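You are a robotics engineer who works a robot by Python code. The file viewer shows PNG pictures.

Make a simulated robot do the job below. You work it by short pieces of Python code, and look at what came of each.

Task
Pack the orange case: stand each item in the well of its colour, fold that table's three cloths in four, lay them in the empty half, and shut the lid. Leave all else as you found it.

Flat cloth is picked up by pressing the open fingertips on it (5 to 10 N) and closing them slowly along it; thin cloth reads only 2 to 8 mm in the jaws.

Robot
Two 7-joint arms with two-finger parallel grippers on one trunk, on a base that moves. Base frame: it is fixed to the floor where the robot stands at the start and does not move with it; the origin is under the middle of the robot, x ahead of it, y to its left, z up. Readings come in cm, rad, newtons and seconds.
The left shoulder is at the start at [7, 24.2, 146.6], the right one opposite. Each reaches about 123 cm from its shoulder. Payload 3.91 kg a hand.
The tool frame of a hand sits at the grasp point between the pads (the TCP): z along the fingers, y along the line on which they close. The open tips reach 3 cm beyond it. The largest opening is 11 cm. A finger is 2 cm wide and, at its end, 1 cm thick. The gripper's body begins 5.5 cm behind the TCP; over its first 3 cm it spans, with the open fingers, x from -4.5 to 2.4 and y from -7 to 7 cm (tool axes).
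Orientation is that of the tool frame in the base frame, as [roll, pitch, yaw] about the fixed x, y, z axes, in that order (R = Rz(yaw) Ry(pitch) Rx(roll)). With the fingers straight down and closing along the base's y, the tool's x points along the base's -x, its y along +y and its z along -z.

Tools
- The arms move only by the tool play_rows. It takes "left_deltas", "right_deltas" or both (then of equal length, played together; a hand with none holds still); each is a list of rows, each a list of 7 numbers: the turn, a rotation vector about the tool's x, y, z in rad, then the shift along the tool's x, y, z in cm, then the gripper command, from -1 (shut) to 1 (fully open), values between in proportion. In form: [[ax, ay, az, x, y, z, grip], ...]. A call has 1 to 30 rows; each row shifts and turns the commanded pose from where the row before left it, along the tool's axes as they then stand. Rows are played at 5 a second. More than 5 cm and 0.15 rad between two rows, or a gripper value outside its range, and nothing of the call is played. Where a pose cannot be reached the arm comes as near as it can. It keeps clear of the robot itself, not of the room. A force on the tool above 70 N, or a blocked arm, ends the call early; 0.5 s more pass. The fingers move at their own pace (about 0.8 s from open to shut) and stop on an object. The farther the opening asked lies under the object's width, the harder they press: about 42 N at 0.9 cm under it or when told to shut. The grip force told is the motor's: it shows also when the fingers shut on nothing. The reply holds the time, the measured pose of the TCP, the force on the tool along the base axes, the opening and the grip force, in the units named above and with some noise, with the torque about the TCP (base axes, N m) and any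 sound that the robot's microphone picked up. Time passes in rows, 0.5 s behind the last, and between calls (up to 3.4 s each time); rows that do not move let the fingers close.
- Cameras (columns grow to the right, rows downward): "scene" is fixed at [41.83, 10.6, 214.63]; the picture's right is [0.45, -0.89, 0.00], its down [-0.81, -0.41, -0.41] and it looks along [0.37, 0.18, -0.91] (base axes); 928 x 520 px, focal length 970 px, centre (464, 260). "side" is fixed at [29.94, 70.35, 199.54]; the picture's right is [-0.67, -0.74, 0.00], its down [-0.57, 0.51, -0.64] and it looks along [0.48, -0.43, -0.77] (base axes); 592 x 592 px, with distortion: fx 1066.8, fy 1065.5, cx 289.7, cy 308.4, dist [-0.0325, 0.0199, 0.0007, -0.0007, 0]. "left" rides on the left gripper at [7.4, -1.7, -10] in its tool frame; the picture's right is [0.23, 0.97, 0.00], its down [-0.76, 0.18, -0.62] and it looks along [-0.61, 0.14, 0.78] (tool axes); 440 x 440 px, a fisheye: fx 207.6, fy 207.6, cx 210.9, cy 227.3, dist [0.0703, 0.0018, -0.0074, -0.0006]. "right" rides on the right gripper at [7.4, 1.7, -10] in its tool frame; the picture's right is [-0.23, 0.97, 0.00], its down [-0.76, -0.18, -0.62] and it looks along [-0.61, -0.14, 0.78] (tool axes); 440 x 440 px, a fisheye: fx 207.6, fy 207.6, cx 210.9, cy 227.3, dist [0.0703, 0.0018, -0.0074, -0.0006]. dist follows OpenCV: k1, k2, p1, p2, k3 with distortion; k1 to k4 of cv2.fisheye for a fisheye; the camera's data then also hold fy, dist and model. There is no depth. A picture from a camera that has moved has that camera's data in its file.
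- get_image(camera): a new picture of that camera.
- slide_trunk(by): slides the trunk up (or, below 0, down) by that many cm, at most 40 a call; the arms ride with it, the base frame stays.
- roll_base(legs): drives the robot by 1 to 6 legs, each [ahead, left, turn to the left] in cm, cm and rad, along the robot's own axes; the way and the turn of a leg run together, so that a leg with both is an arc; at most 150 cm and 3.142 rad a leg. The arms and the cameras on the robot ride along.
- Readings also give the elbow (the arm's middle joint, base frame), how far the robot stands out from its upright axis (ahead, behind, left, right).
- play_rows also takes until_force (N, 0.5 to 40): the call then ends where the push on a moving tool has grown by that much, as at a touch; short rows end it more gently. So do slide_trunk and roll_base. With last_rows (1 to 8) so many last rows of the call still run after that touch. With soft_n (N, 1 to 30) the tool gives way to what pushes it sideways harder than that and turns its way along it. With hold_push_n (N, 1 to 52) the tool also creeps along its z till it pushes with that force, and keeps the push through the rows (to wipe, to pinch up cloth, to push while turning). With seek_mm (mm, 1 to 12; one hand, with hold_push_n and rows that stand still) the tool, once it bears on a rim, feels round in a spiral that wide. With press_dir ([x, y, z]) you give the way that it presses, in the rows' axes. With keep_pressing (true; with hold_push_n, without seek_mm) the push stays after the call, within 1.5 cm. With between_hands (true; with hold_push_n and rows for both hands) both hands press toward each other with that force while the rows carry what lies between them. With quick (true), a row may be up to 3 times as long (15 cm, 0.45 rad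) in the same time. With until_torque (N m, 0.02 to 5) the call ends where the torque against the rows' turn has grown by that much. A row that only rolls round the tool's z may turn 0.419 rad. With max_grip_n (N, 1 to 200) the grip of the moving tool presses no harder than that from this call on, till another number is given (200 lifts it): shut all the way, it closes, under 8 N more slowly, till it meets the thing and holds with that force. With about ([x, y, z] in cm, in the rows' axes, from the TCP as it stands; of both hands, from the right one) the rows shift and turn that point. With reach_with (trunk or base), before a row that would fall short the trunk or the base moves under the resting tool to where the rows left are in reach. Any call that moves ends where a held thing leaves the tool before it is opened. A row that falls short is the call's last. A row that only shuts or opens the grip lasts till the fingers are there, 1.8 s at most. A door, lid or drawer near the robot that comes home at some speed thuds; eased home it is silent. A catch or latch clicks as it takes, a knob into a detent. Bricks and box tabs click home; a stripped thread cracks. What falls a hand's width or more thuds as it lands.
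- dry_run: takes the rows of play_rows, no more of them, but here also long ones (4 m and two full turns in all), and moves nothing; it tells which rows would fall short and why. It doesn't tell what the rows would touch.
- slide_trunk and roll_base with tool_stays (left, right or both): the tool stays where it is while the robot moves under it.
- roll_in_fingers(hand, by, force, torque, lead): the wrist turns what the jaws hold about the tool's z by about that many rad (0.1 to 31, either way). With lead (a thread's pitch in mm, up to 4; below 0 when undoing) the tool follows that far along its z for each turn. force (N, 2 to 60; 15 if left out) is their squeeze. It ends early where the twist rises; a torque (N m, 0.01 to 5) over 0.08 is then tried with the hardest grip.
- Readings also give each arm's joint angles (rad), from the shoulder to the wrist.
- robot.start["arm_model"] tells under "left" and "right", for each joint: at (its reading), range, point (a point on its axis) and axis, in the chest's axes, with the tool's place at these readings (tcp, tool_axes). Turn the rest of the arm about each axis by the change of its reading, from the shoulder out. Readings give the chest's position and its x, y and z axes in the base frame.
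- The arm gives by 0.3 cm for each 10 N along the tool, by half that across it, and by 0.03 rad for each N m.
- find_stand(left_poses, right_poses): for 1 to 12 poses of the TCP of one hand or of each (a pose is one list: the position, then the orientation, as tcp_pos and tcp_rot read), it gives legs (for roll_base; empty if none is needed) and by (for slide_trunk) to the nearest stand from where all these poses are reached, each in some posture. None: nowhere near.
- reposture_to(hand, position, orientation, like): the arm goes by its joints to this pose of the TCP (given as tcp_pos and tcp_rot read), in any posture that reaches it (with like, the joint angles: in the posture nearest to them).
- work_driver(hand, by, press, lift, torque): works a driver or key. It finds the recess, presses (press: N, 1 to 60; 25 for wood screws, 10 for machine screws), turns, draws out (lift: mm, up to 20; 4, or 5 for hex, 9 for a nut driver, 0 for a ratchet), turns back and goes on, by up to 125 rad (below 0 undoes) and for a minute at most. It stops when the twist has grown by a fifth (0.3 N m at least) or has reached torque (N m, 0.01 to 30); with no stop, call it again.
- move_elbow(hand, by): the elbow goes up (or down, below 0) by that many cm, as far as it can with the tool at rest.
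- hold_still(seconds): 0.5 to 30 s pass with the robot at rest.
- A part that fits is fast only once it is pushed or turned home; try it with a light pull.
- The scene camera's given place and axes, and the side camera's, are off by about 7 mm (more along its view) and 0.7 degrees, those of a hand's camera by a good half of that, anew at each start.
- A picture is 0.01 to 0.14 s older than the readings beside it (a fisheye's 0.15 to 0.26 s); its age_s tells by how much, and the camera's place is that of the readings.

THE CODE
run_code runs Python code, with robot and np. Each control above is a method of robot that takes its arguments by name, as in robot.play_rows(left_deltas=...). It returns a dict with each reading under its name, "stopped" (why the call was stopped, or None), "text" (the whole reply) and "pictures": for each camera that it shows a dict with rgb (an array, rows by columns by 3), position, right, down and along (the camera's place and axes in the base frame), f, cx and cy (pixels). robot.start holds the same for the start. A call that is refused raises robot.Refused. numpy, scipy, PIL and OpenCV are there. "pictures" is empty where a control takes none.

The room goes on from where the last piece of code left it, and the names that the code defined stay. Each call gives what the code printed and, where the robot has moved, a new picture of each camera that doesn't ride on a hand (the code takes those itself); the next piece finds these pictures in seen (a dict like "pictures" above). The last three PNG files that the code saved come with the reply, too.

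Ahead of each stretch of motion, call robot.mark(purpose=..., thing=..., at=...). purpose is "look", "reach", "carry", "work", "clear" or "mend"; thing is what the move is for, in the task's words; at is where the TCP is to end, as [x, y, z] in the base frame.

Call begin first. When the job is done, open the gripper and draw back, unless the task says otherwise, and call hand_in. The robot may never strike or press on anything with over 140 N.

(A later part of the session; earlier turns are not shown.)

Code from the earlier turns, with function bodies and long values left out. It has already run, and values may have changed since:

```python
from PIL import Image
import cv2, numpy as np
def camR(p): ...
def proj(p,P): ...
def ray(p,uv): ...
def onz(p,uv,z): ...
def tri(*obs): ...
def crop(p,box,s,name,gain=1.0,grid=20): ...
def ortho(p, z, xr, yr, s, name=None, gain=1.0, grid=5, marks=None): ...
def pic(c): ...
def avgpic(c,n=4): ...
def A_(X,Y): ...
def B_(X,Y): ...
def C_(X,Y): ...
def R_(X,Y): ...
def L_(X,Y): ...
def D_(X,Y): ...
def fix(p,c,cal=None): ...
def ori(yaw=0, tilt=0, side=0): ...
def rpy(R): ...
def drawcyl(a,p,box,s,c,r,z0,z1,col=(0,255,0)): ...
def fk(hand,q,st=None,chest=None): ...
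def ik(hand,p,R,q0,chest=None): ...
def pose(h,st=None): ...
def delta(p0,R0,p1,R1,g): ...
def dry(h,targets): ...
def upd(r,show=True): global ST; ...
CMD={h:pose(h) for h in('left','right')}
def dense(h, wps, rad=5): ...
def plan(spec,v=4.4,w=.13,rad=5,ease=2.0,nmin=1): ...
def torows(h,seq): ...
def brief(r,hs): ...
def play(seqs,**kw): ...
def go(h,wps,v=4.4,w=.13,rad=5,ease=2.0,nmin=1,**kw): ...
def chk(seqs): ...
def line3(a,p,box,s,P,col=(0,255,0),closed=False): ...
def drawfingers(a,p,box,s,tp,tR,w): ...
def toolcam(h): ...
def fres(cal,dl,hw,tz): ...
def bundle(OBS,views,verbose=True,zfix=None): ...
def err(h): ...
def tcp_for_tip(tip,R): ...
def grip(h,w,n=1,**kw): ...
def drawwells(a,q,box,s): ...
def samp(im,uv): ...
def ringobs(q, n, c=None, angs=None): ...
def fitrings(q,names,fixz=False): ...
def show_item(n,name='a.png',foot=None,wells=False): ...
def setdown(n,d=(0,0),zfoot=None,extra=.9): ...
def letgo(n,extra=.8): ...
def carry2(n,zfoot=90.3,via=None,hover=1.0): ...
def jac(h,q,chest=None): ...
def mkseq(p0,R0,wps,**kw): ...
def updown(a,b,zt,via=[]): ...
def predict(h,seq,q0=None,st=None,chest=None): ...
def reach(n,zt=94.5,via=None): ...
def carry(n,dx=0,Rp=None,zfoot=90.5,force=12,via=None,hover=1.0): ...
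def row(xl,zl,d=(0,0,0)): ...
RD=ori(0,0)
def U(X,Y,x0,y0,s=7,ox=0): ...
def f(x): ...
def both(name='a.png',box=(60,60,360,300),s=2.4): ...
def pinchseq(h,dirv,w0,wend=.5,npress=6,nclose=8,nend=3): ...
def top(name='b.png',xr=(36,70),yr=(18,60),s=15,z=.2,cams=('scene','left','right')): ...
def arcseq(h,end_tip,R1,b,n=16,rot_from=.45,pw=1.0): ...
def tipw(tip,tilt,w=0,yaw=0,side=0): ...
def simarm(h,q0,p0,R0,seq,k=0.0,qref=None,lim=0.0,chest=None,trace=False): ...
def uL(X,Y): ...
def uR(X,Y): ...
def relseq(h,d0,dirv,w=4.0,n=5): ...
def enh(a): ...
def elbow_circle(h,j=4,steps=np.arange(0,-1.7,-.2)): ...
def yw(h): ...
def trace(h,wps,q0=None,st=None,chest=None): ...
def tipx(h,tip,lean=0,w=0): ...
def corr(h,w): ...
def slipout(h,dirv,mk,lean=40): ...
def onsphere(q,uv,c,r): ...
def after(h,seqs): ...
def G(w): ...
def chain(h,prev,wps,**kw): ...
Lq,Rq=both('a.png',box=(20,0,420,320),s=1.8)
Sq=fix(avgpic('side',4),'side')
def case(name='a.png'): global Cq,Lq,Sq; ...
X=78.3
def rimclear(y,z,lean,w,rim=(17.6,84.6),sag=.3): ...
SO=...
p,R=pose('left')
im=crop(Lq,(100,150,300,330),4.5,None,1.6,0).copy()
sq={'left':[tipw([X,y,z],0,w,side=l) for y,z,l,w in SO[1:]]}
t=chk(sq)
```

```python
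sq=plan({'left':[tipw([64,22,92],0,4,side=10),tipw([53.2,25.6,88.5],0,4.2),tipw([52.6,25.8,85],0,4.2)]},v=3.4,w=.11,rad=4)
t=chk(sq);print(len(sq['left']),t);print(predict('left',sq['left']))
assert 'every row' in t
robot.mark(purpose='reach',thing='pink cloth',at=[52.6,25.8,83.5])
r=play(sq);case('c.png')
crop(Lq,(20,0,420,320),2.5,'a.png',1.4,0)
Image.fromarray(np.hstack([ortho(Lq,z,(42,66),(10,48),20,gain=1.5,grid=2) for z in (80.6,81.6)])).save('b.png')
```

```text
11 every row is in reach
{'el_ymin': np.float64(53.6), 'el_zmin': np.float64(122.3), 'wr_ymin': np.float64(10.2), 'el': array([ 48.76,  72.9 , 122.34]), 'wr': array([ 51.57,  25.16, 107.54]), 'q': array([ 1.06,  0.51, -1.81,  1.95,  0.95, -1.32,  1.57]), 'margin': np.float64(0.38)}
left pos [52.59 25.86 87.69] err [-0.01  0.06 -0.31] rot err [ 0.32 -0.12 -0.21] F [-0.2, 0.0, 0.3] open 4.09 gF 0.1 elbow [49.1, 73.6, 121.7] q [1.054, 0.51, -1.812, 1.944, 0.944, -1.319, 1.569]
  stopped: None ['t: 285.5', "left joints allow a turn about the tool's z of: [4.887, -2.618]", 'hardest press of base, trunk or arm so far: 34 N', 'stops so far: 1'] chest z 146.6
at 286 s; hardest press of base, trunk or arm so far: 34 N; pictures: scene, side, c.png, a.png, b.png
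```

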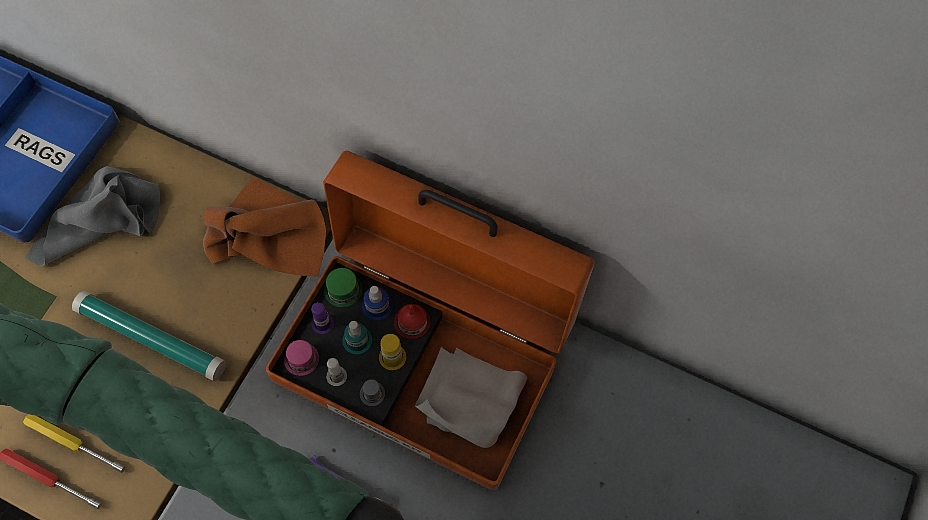

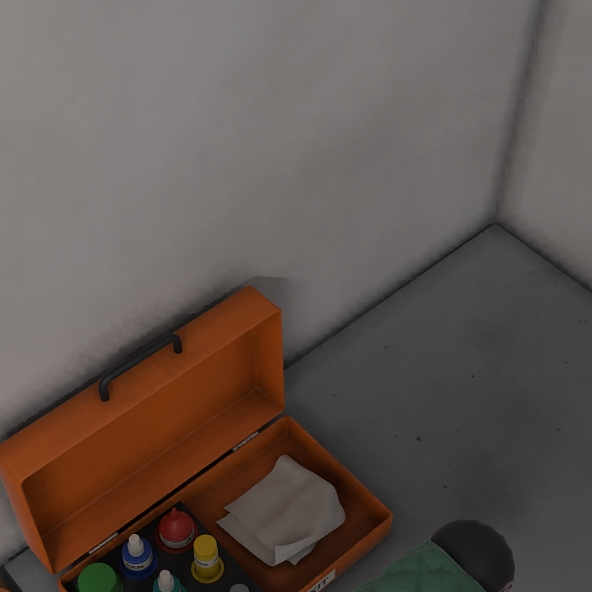

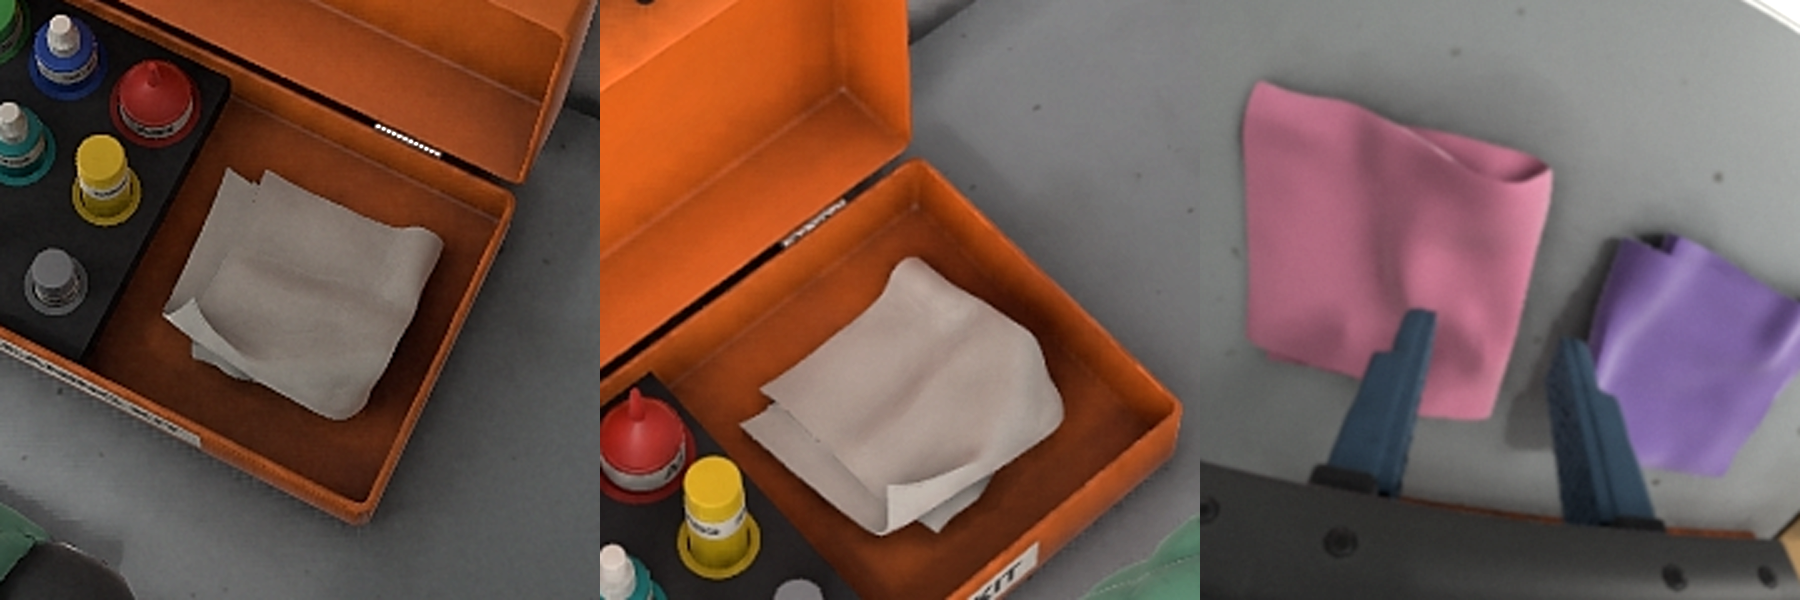

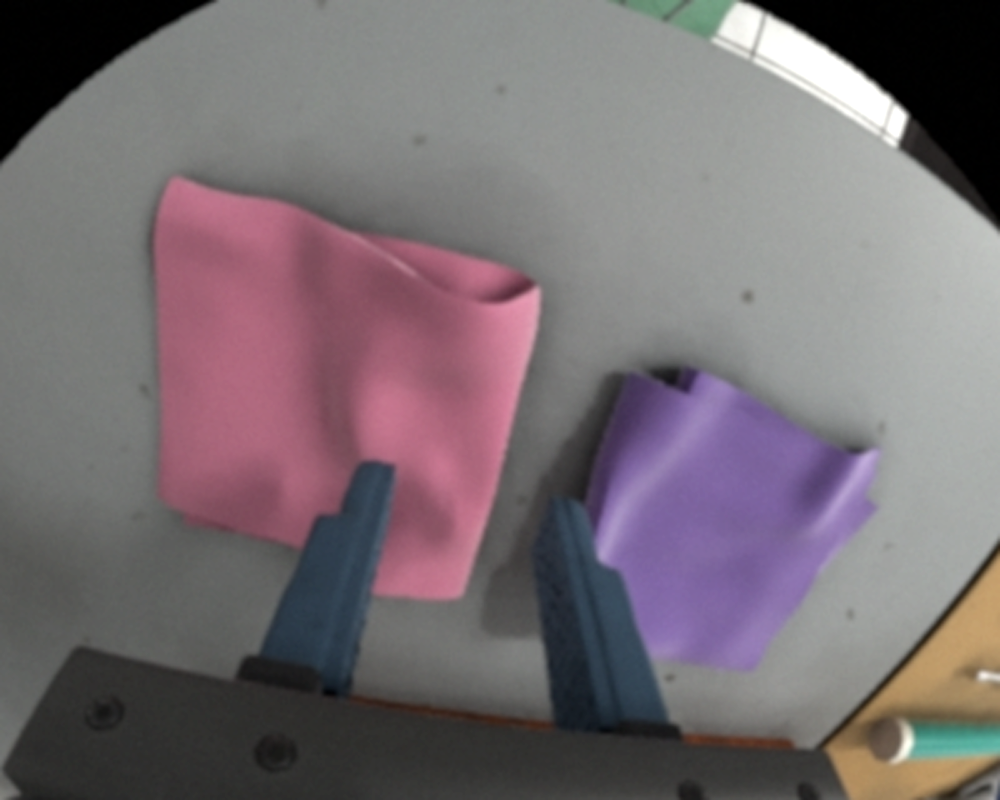

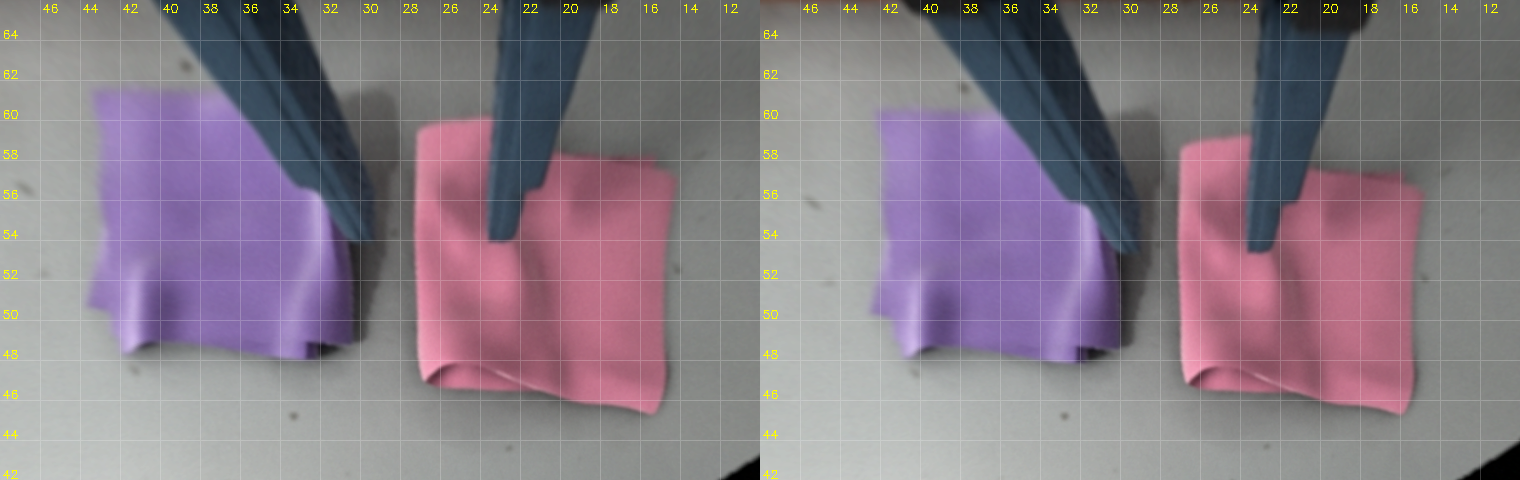

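```python
robot.mark(purpose='reach',thing='pink cloth',at=[52.5,25.55,83.3])
sq=plan({'left':[tipw([52.5,25.5,83.5],0,4.0),tipw([52.5,25.5,81.3],0,4.0)]},v=1.6,w=.1,rad=1,ease=1.2)
r=play(sq)
r=play({'left':pinchseq('left',[0,-1,0],4.0,wend=1.4,npress=3,nclose=4,nend=2)},hold_push_n=7)
CMD['left']=(CMD['left'][0],RD)
Lq=fix(avgpic('left',3),'left')
crop(Lq,(20,0,420,320),2.5,'a.png',1.4,0)
Image.fromarray(ortho(Lq,80.6,(42,66),(10,48),20,gain=1.5,grid=2)).save('b.png')
```

```text
left pos [52.48 25.57 84.05] err [-0.02  0.07 -0.25] rot err [ 0.32 -0.12 -0.21] F [0.0, -0.2, 0.3] open 4.09 gF 0.1 elbow [48.3, 72.7, 119.8] q [1.012, 0.492, -1.82, 1.885, 0.909, -1.286, 1.553]
  stopped: None ['t: 286.8', "left joints allow a turn about the tool's z of: [4.887, -2.618]", 'hardest press of base, trunk or arm so far: 34 N', 'stops so far: 1'] chest z 146.61
left pos [52.5  24.23 83.3 ] err [ 0.    0.03 -1.  ] rot err [ 0.32 -0.   -0.21] F [-0.5, 2.1, 7.0] open 0.35 gF 42.0 elbow [48.5, 71.4, 118.9] q [1.0, 0.466, -1.815, 1.859, 0.906, -1.288, 1.553]
  stopped: None ['t: 288.9', "left joints allow a turn about the tool's z of: [4.887, -2.618]", 'hardest press of base, trunk or arm so far: 34 N', 'stops so far: 1'] chest z 146.61
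at 289 s; hardest press of base, trunk or arm so far: 34 N; pictures: scene, side, a.png, b.png
```

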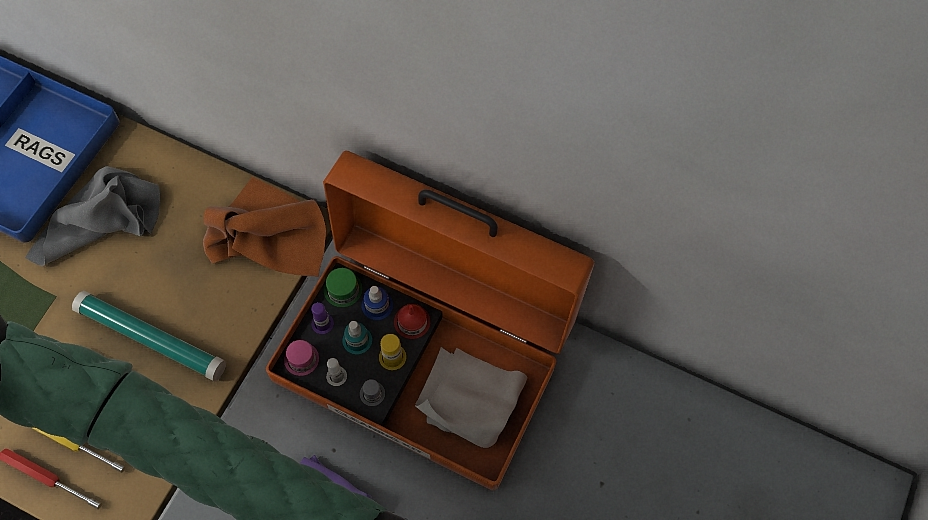

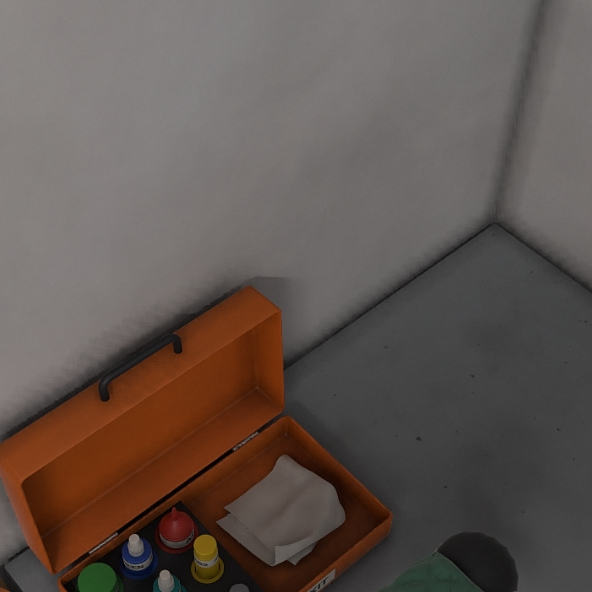

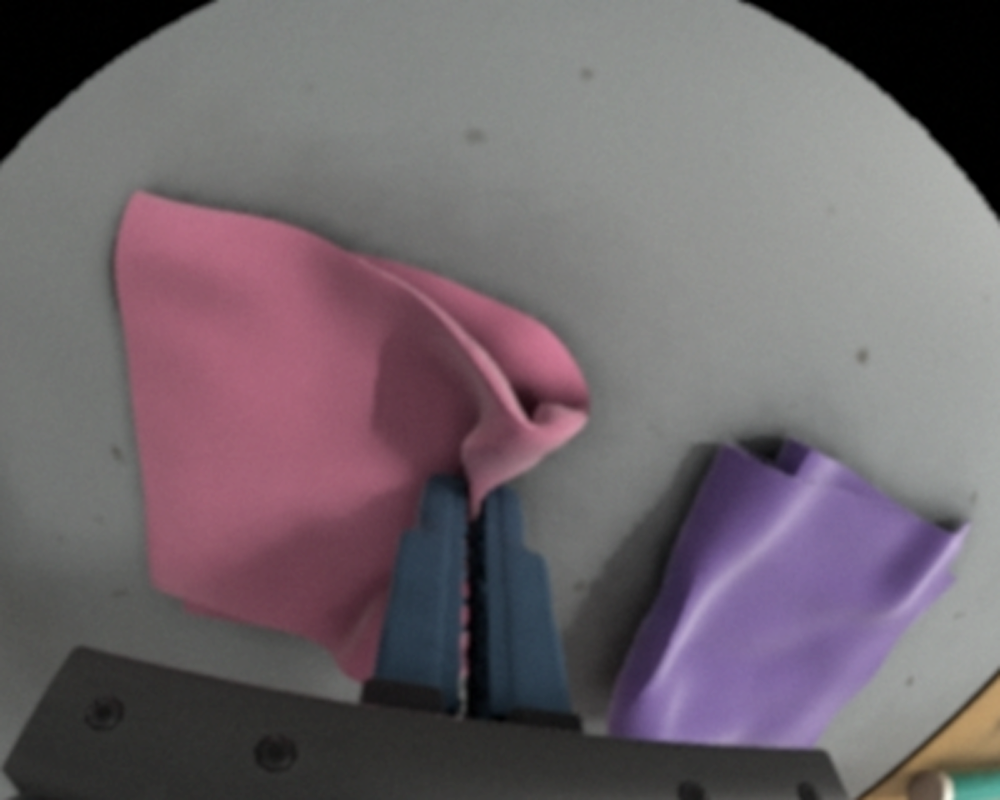

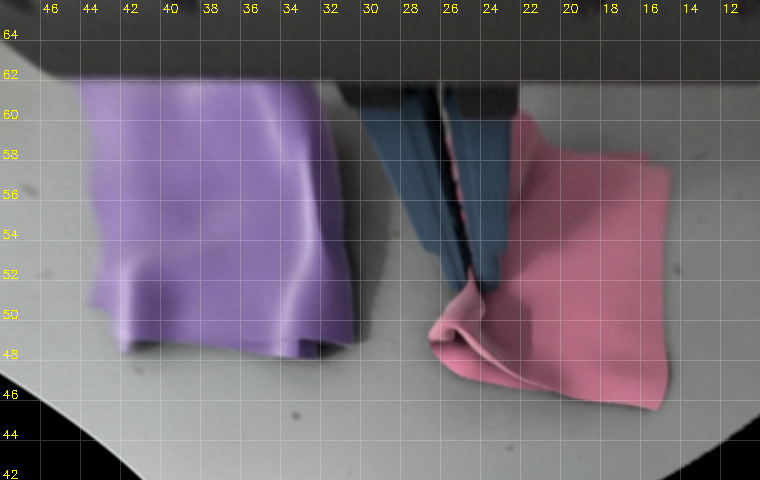

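```python
robot.mark(purpose='carry',thing='pink cloth',at=[78.3,21.3,86.5])
sq=plan({'left':[tipw([52.5,22.5,87],0,0),tipw([54,21,95],2,0,side=6)]},v=1.9,w=.09)
t=chk(sq);print(t);print(predict('left',sq['left']))
r=play(sq)
Lq=fix(avgpic('left',3),'left')
crop(Lq,(20,0,420,320),2.5,'a.png',1.4,0)
```

```text
every row is in reach
{'el_ymin': np.float64(67.5), 'el_zmin': np.float64(119.6), 'wr_ymin': np.float64(18.2), 'el': array([ 52.98,  67.5 , 126.05]), 'wr': array([ 52.3 ,  18.2 , 117.39]), 'q': array([ 1.16,  0.4 , -1.74,  1.99,  1.05, -1.55,  1.65]), 'margin': np.float64(0.46)}
left pos [53.91 20.66 97.73] err [ 0.01 -0.03 -0.25] rot err [ 0.1  -0.02 -0.22] F [0.1, 0.2, 0.2] open 0.32 gF 42.3 elbow [53.3, 68.2, 125.1] q [1.145, 0.403, -1.735, 1.988, 1.044, -1.548, 1.646]
  stopped: None ['t: 291.3', "left joints allow a turn about the tool's z of: [4.887, -1.745]", 'hardest press of base, trunk or arm so far: 34 N', 'stops so far: 1'] chest z 146.68
at 292 s; hardest press of base, trunk or arm so far: 34 N; pictures: scene, side, a.png
```

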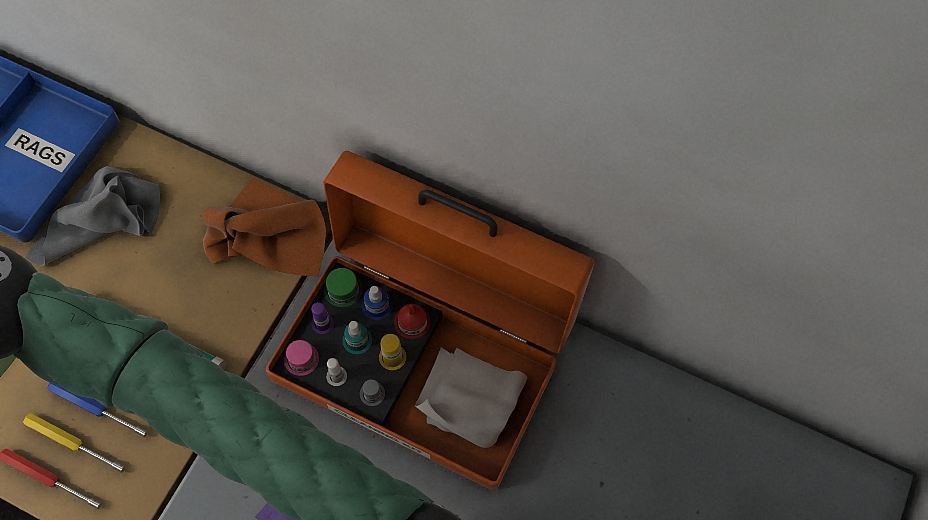

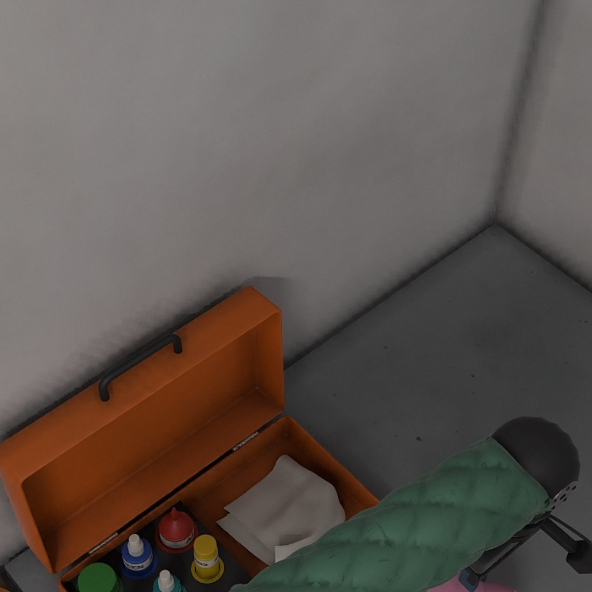

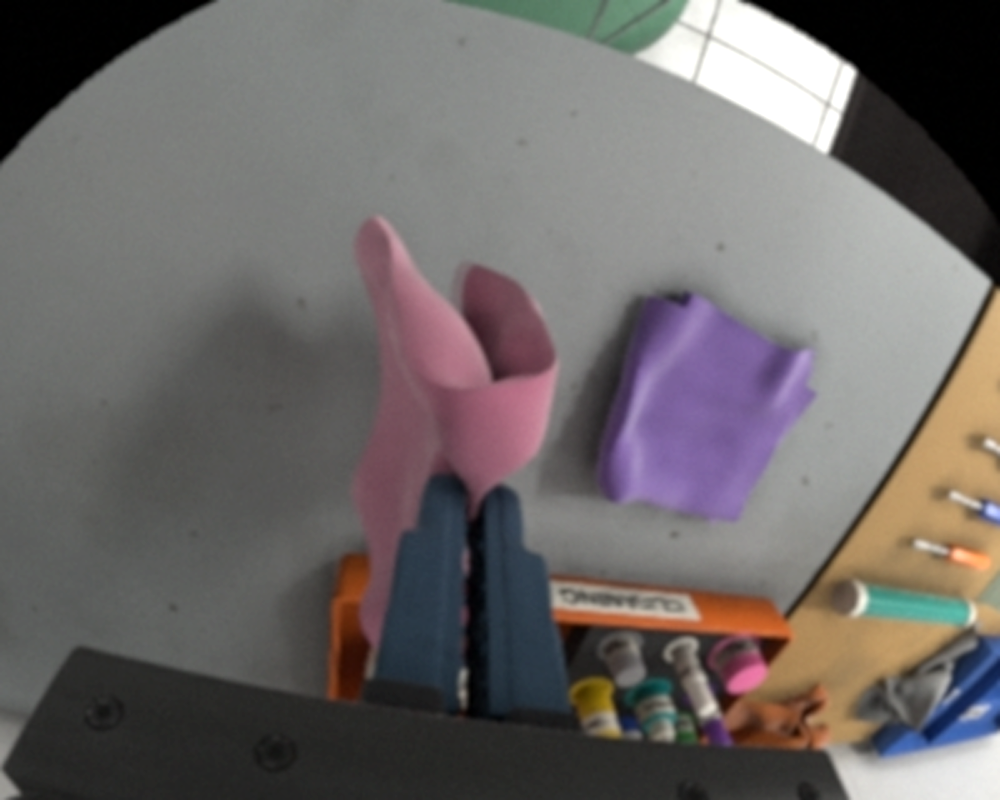

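```python
wps=[tipw([64,23,97],3,0,side=24),tipw([76.5,28,96.5],1,0,side=46),tipw([X,30,94],0,0,side=52)]
sq=plan({'left':wps},v=2.6,w=.09,rad=5)
t=chk(sq);print(len(sq['left']),t);print(predict('left',sq['left']))
assert 'every row' in t
r=play(sq);case('c.png');crop(Lq,(80,70,260,280),4.5,'a.png',1.4,20)
```

```text
13 every row is in reach
{'el_ymin': np.float64(51.9), 'el_zmin': np.float64(125.9), 'wr_ymin': np.float64(11.7), 'el': array([ 58.22,  51.93, 131.36]), 'wr': array([ 77.26,  12.13, 107.71]), 'q': array([ 1.3 ,  0.11, -1.97,  1.23,  1.13, -1.95,  1.23]), 'margin': np.float64(0.06)}
left pos [78.33 27.55 95.66] err [ 0.03 -0.09 -0.19] rot err [0.12 0.   0.02] F [-0.2, -0.1, 0.1] open 0.32 gF 42.5 elbow [59.7, 51.5, 134.0] q [1.368, 0.082, -2.068, 1.243, 1.241, -1.887, 1.262]
  stopped: None ['t: 296.2', "left joints allow a turn about the tool's z of: [4.189, -1.745]", 'hardest press of base, trunk or arm so far: 34 N', 'stops so far: 1'] chest z 146.53
at 297 s; hardest press of base, trunk or arm so far: 34 N; pictures: scene, side, c.png, a.png
```

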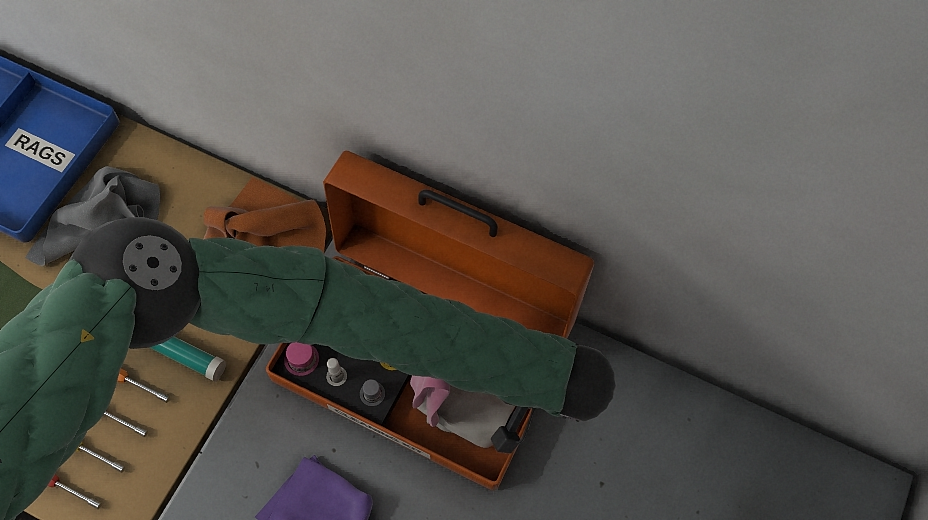

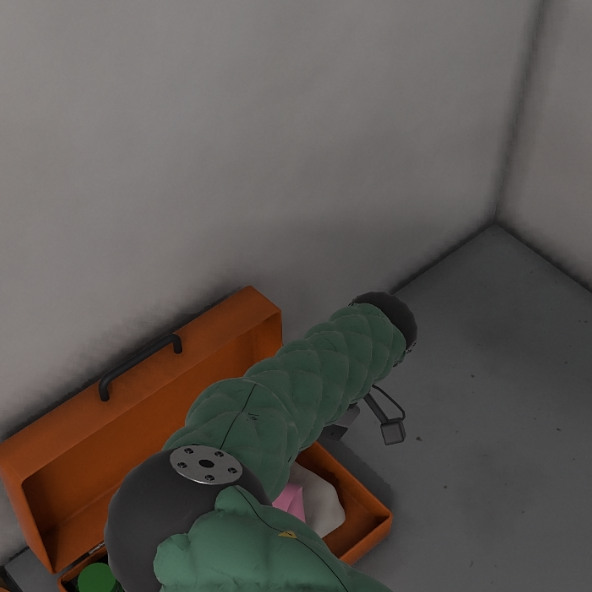

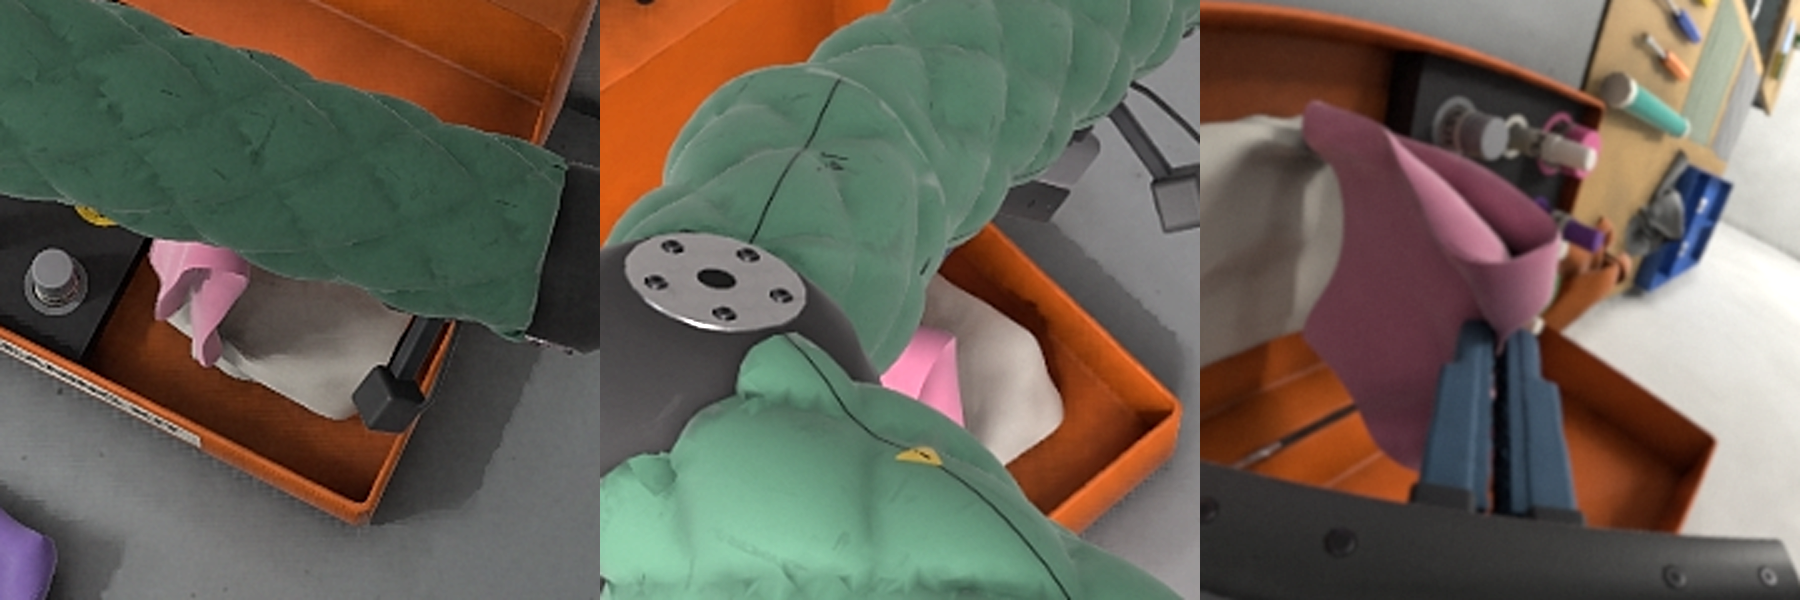

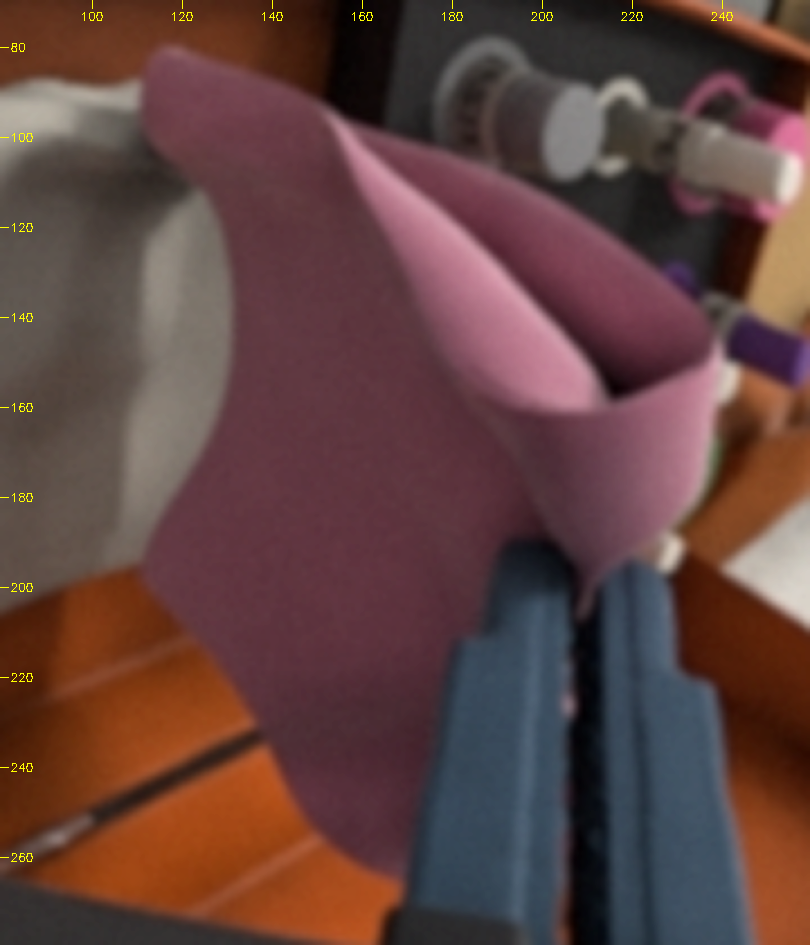

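```python
print(tri((Cq,(433,425)),(Lq,(115,82))))
print(tri((Cq,(414.5,407)),(Lq,(152,95))))
for uv in [(111,196),(131,140),(160,262)]:
    print(uv,[onz(Lq,uv,z).round(1) for z in (83,84,85,87)])
crop(Cq,(390,360,470,440),9,'a.png',1.6,10)
```

```text
(array([71.88, 27.99, 84.82]), [0.0, 0.0])
(array([72.82, 31.3 , 85.29]), [0.06, 0.06])
(111, 196) [array([83.1, 28.8, 83. ]), array([82.4, 28.2, 84. ]), array([81.7, 27.7, 85. ]), array([80.3, 26.6, 87. ])]
(131, 140) [array([77.4, 31.1, 83. ]), array([77.1, 30.4, 84. ]), array([76.7, 29.8, 85. ]), array([75.9, 28.4, 87. ])]
(160, 262) [array([100. ,  37.4,  83. ]), array([98.3, 36.3, 84. ]), array([96.6, 35.3, 85. ]), array([93.3, 33.2, 87. ])]
at 297 s; hardest press of base, trunk or arm so far: 34 N; pictures: a.png
```

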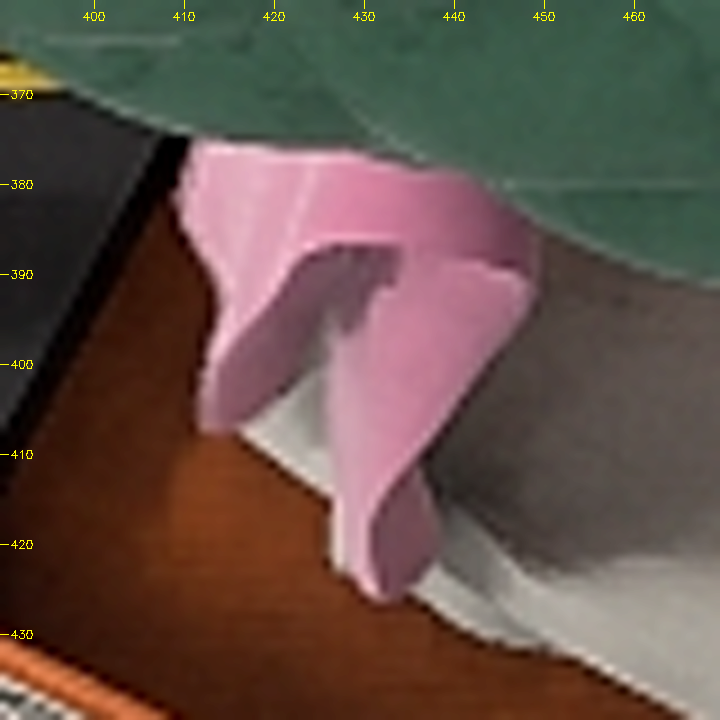

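```python
XP=78.7
sq=plan({'left':[tipw([XP,34.0,93.2],0,0,side=52),tipw([XP,34.3,90.4],0,0,side=52),tipw([XP,31.5,89.6],0,0,side=52),tipw([XP,28.2,88.3],0,0,side=51),tipw([XP,25.2,86.3],0,0,side=50),tipw([XP,23.2,84.6],0,0,side=48)]},v=1.3,w=.09,rad=1.3)
t=chk(sq);print(len(sq['left']),t,rimclear(23.2,84.6,48,.3))
assert 'every row' in t
r=play(sq);case()
Image.fromarray(np.hstack([ortho(q,82,(66,92),(14,40),22,gain=1.5,grid=2) for q in (Cq,Sq,Lq)])).save('b.png')
```

```text
17 every row is in reach (np.float64(1.43), np.float64(4.4))
left pos [78.68 20.9  86.32] err [-0.02 -0.07 -0.29] rot err [ 0.39 -0.29  0.09] F [-0.1, 0.1, 0.3] open 0.32 gF 42.0 elbow [57.0, 43.0, 127.1] q [1.232, -0.077, -2.086, 0.96, 1.213, -1.765, 1.208]
  stopped: None ['t: 301.9', "left joints allow a turn about the tool's z of: [4.189, -1.92]", 'hardest press of base, trunk or arm so far: 34 N', 'stops so far: 1'] chest z 146.63
at 302 s; hardest press of base, trunk or arm so far: 34 N; pictures: scene, side, a.png, b.png
```

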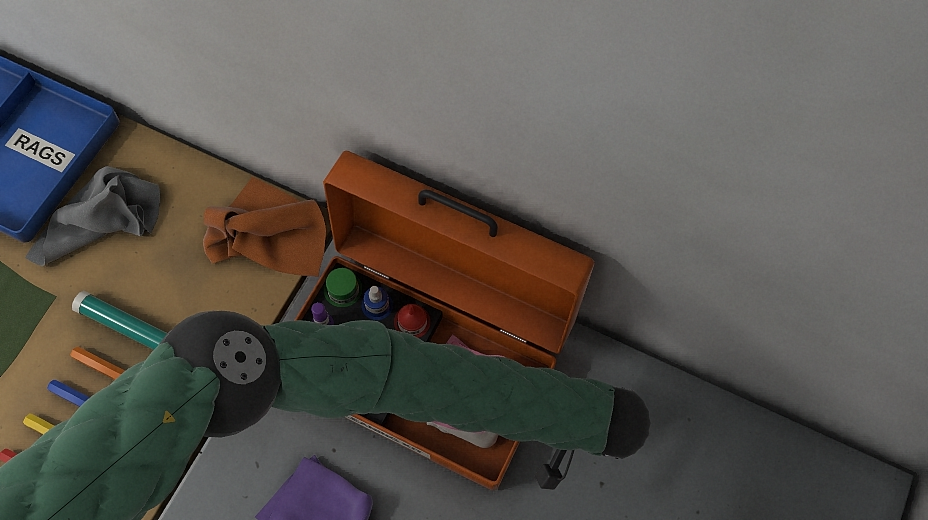

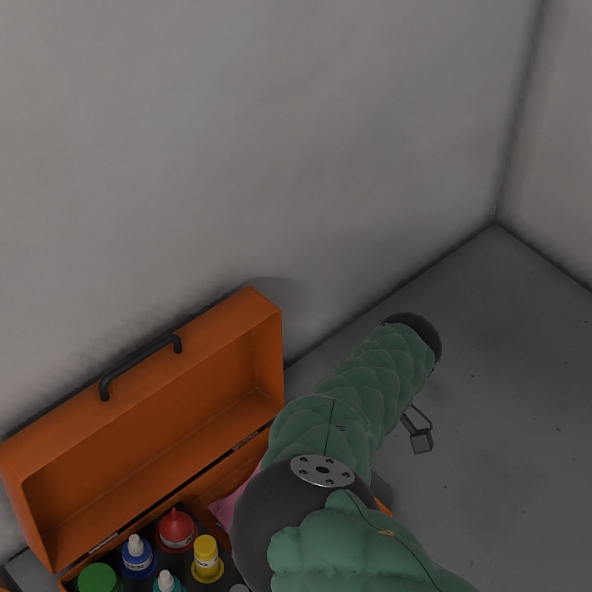

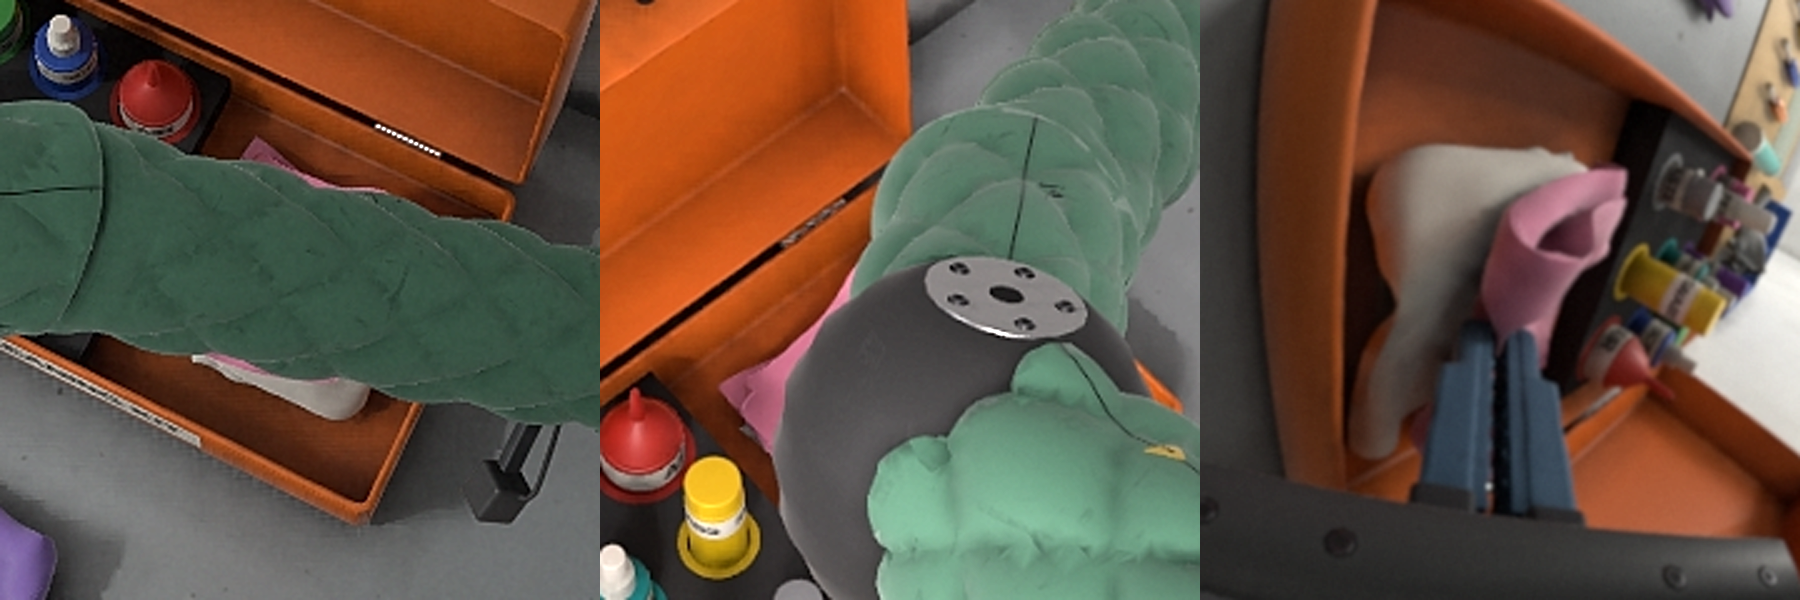

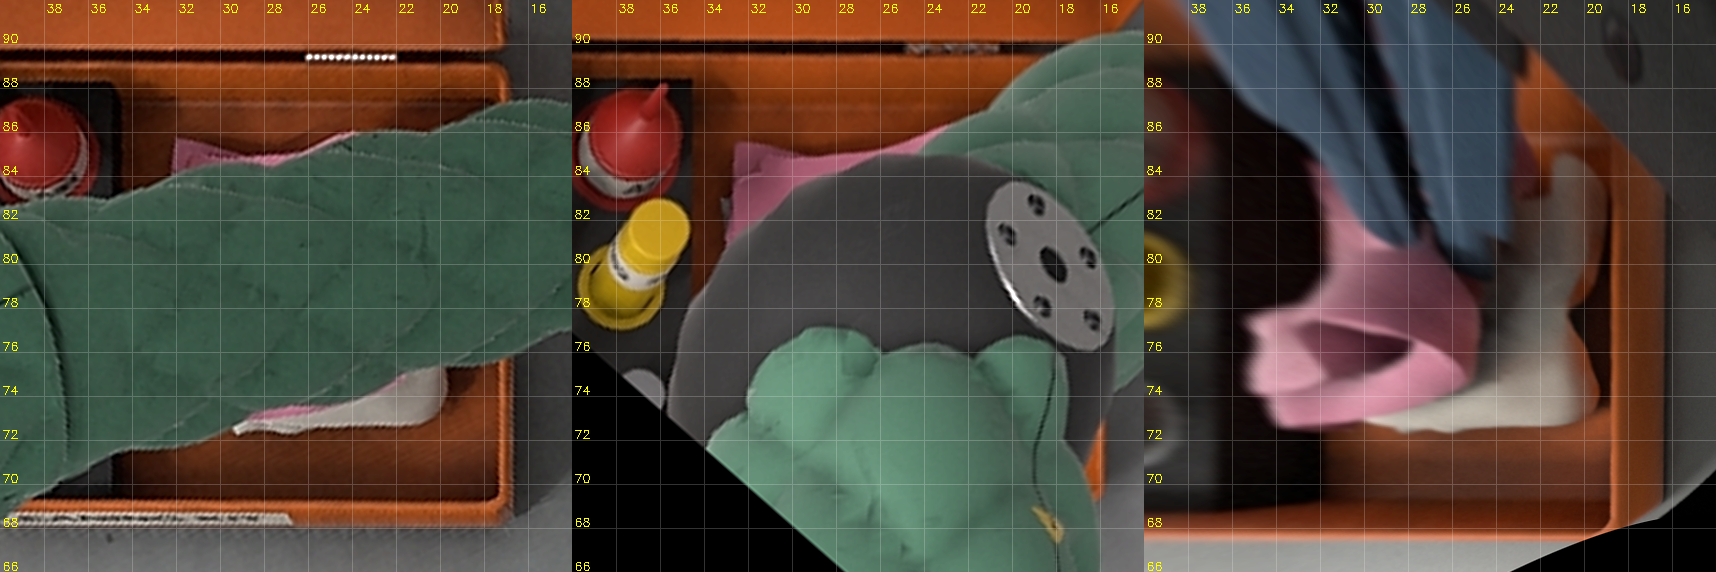

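```python
SO2=[(23.3,84.8,47,1.5),(23.4,85.0,45,2.6),(23.4,85.0,45,2.6),(22.5,85.6,45,2.8),(21.1,86.6,44,3),(19.7,87.9,41,3.2),(18.9,89.8,34,3.4),(18.8,92,26,3.8)]
print([rimclear(*s)[0] for s in SO2])
assert min(rimclear(*s)[0] for s in SO2)>.2
sq={'left':[tipw([XP,y,z],0,w,side=l) for y,z,l,w in SO2]}
t=chk(sq);print(t)
robot.mark(purpose='clear',thing='pink cloth',at=[XP,17.5,94.7])
r=play(sq);case()
Image.fromarray(np.hstack([ortho(q,82,(66,92),(14,40),22,gain=1.5,grid=2) for q in (Cq,Lq)])).save('b.png')
```

```text
[np.float64(1.13), np.float64(0.95), np.float64(0.95), np.float64(0.7), np.float64(1.1), 1.23, 3.49, 5.98]
every row is in reach
left pos [78.65 17.44 94.5 ] err [-0.05 -0.04 -0.2 ] rot err [-0.13 -0.17 -0.32] F [0.1, 0.0, 0.4] open 3.81 gF 0.1 elbow [59.2, 51.2, 132.1] q [1.321, 0.08, -1.897, 1.241, 1.278, -1.593, 1.257]
  stopped: None ['t: 304.2', "left joints allow a turn about the tool's z of: [4.189, -2.094]", 'hardest press of base, trunk or arm so far: 34 N', 'stops so far: 1'] chest z 146.57
at 304 s; hardest press of base, trunk or arm so far: 34 N; pictures: scene, side, a.png, b.png
```

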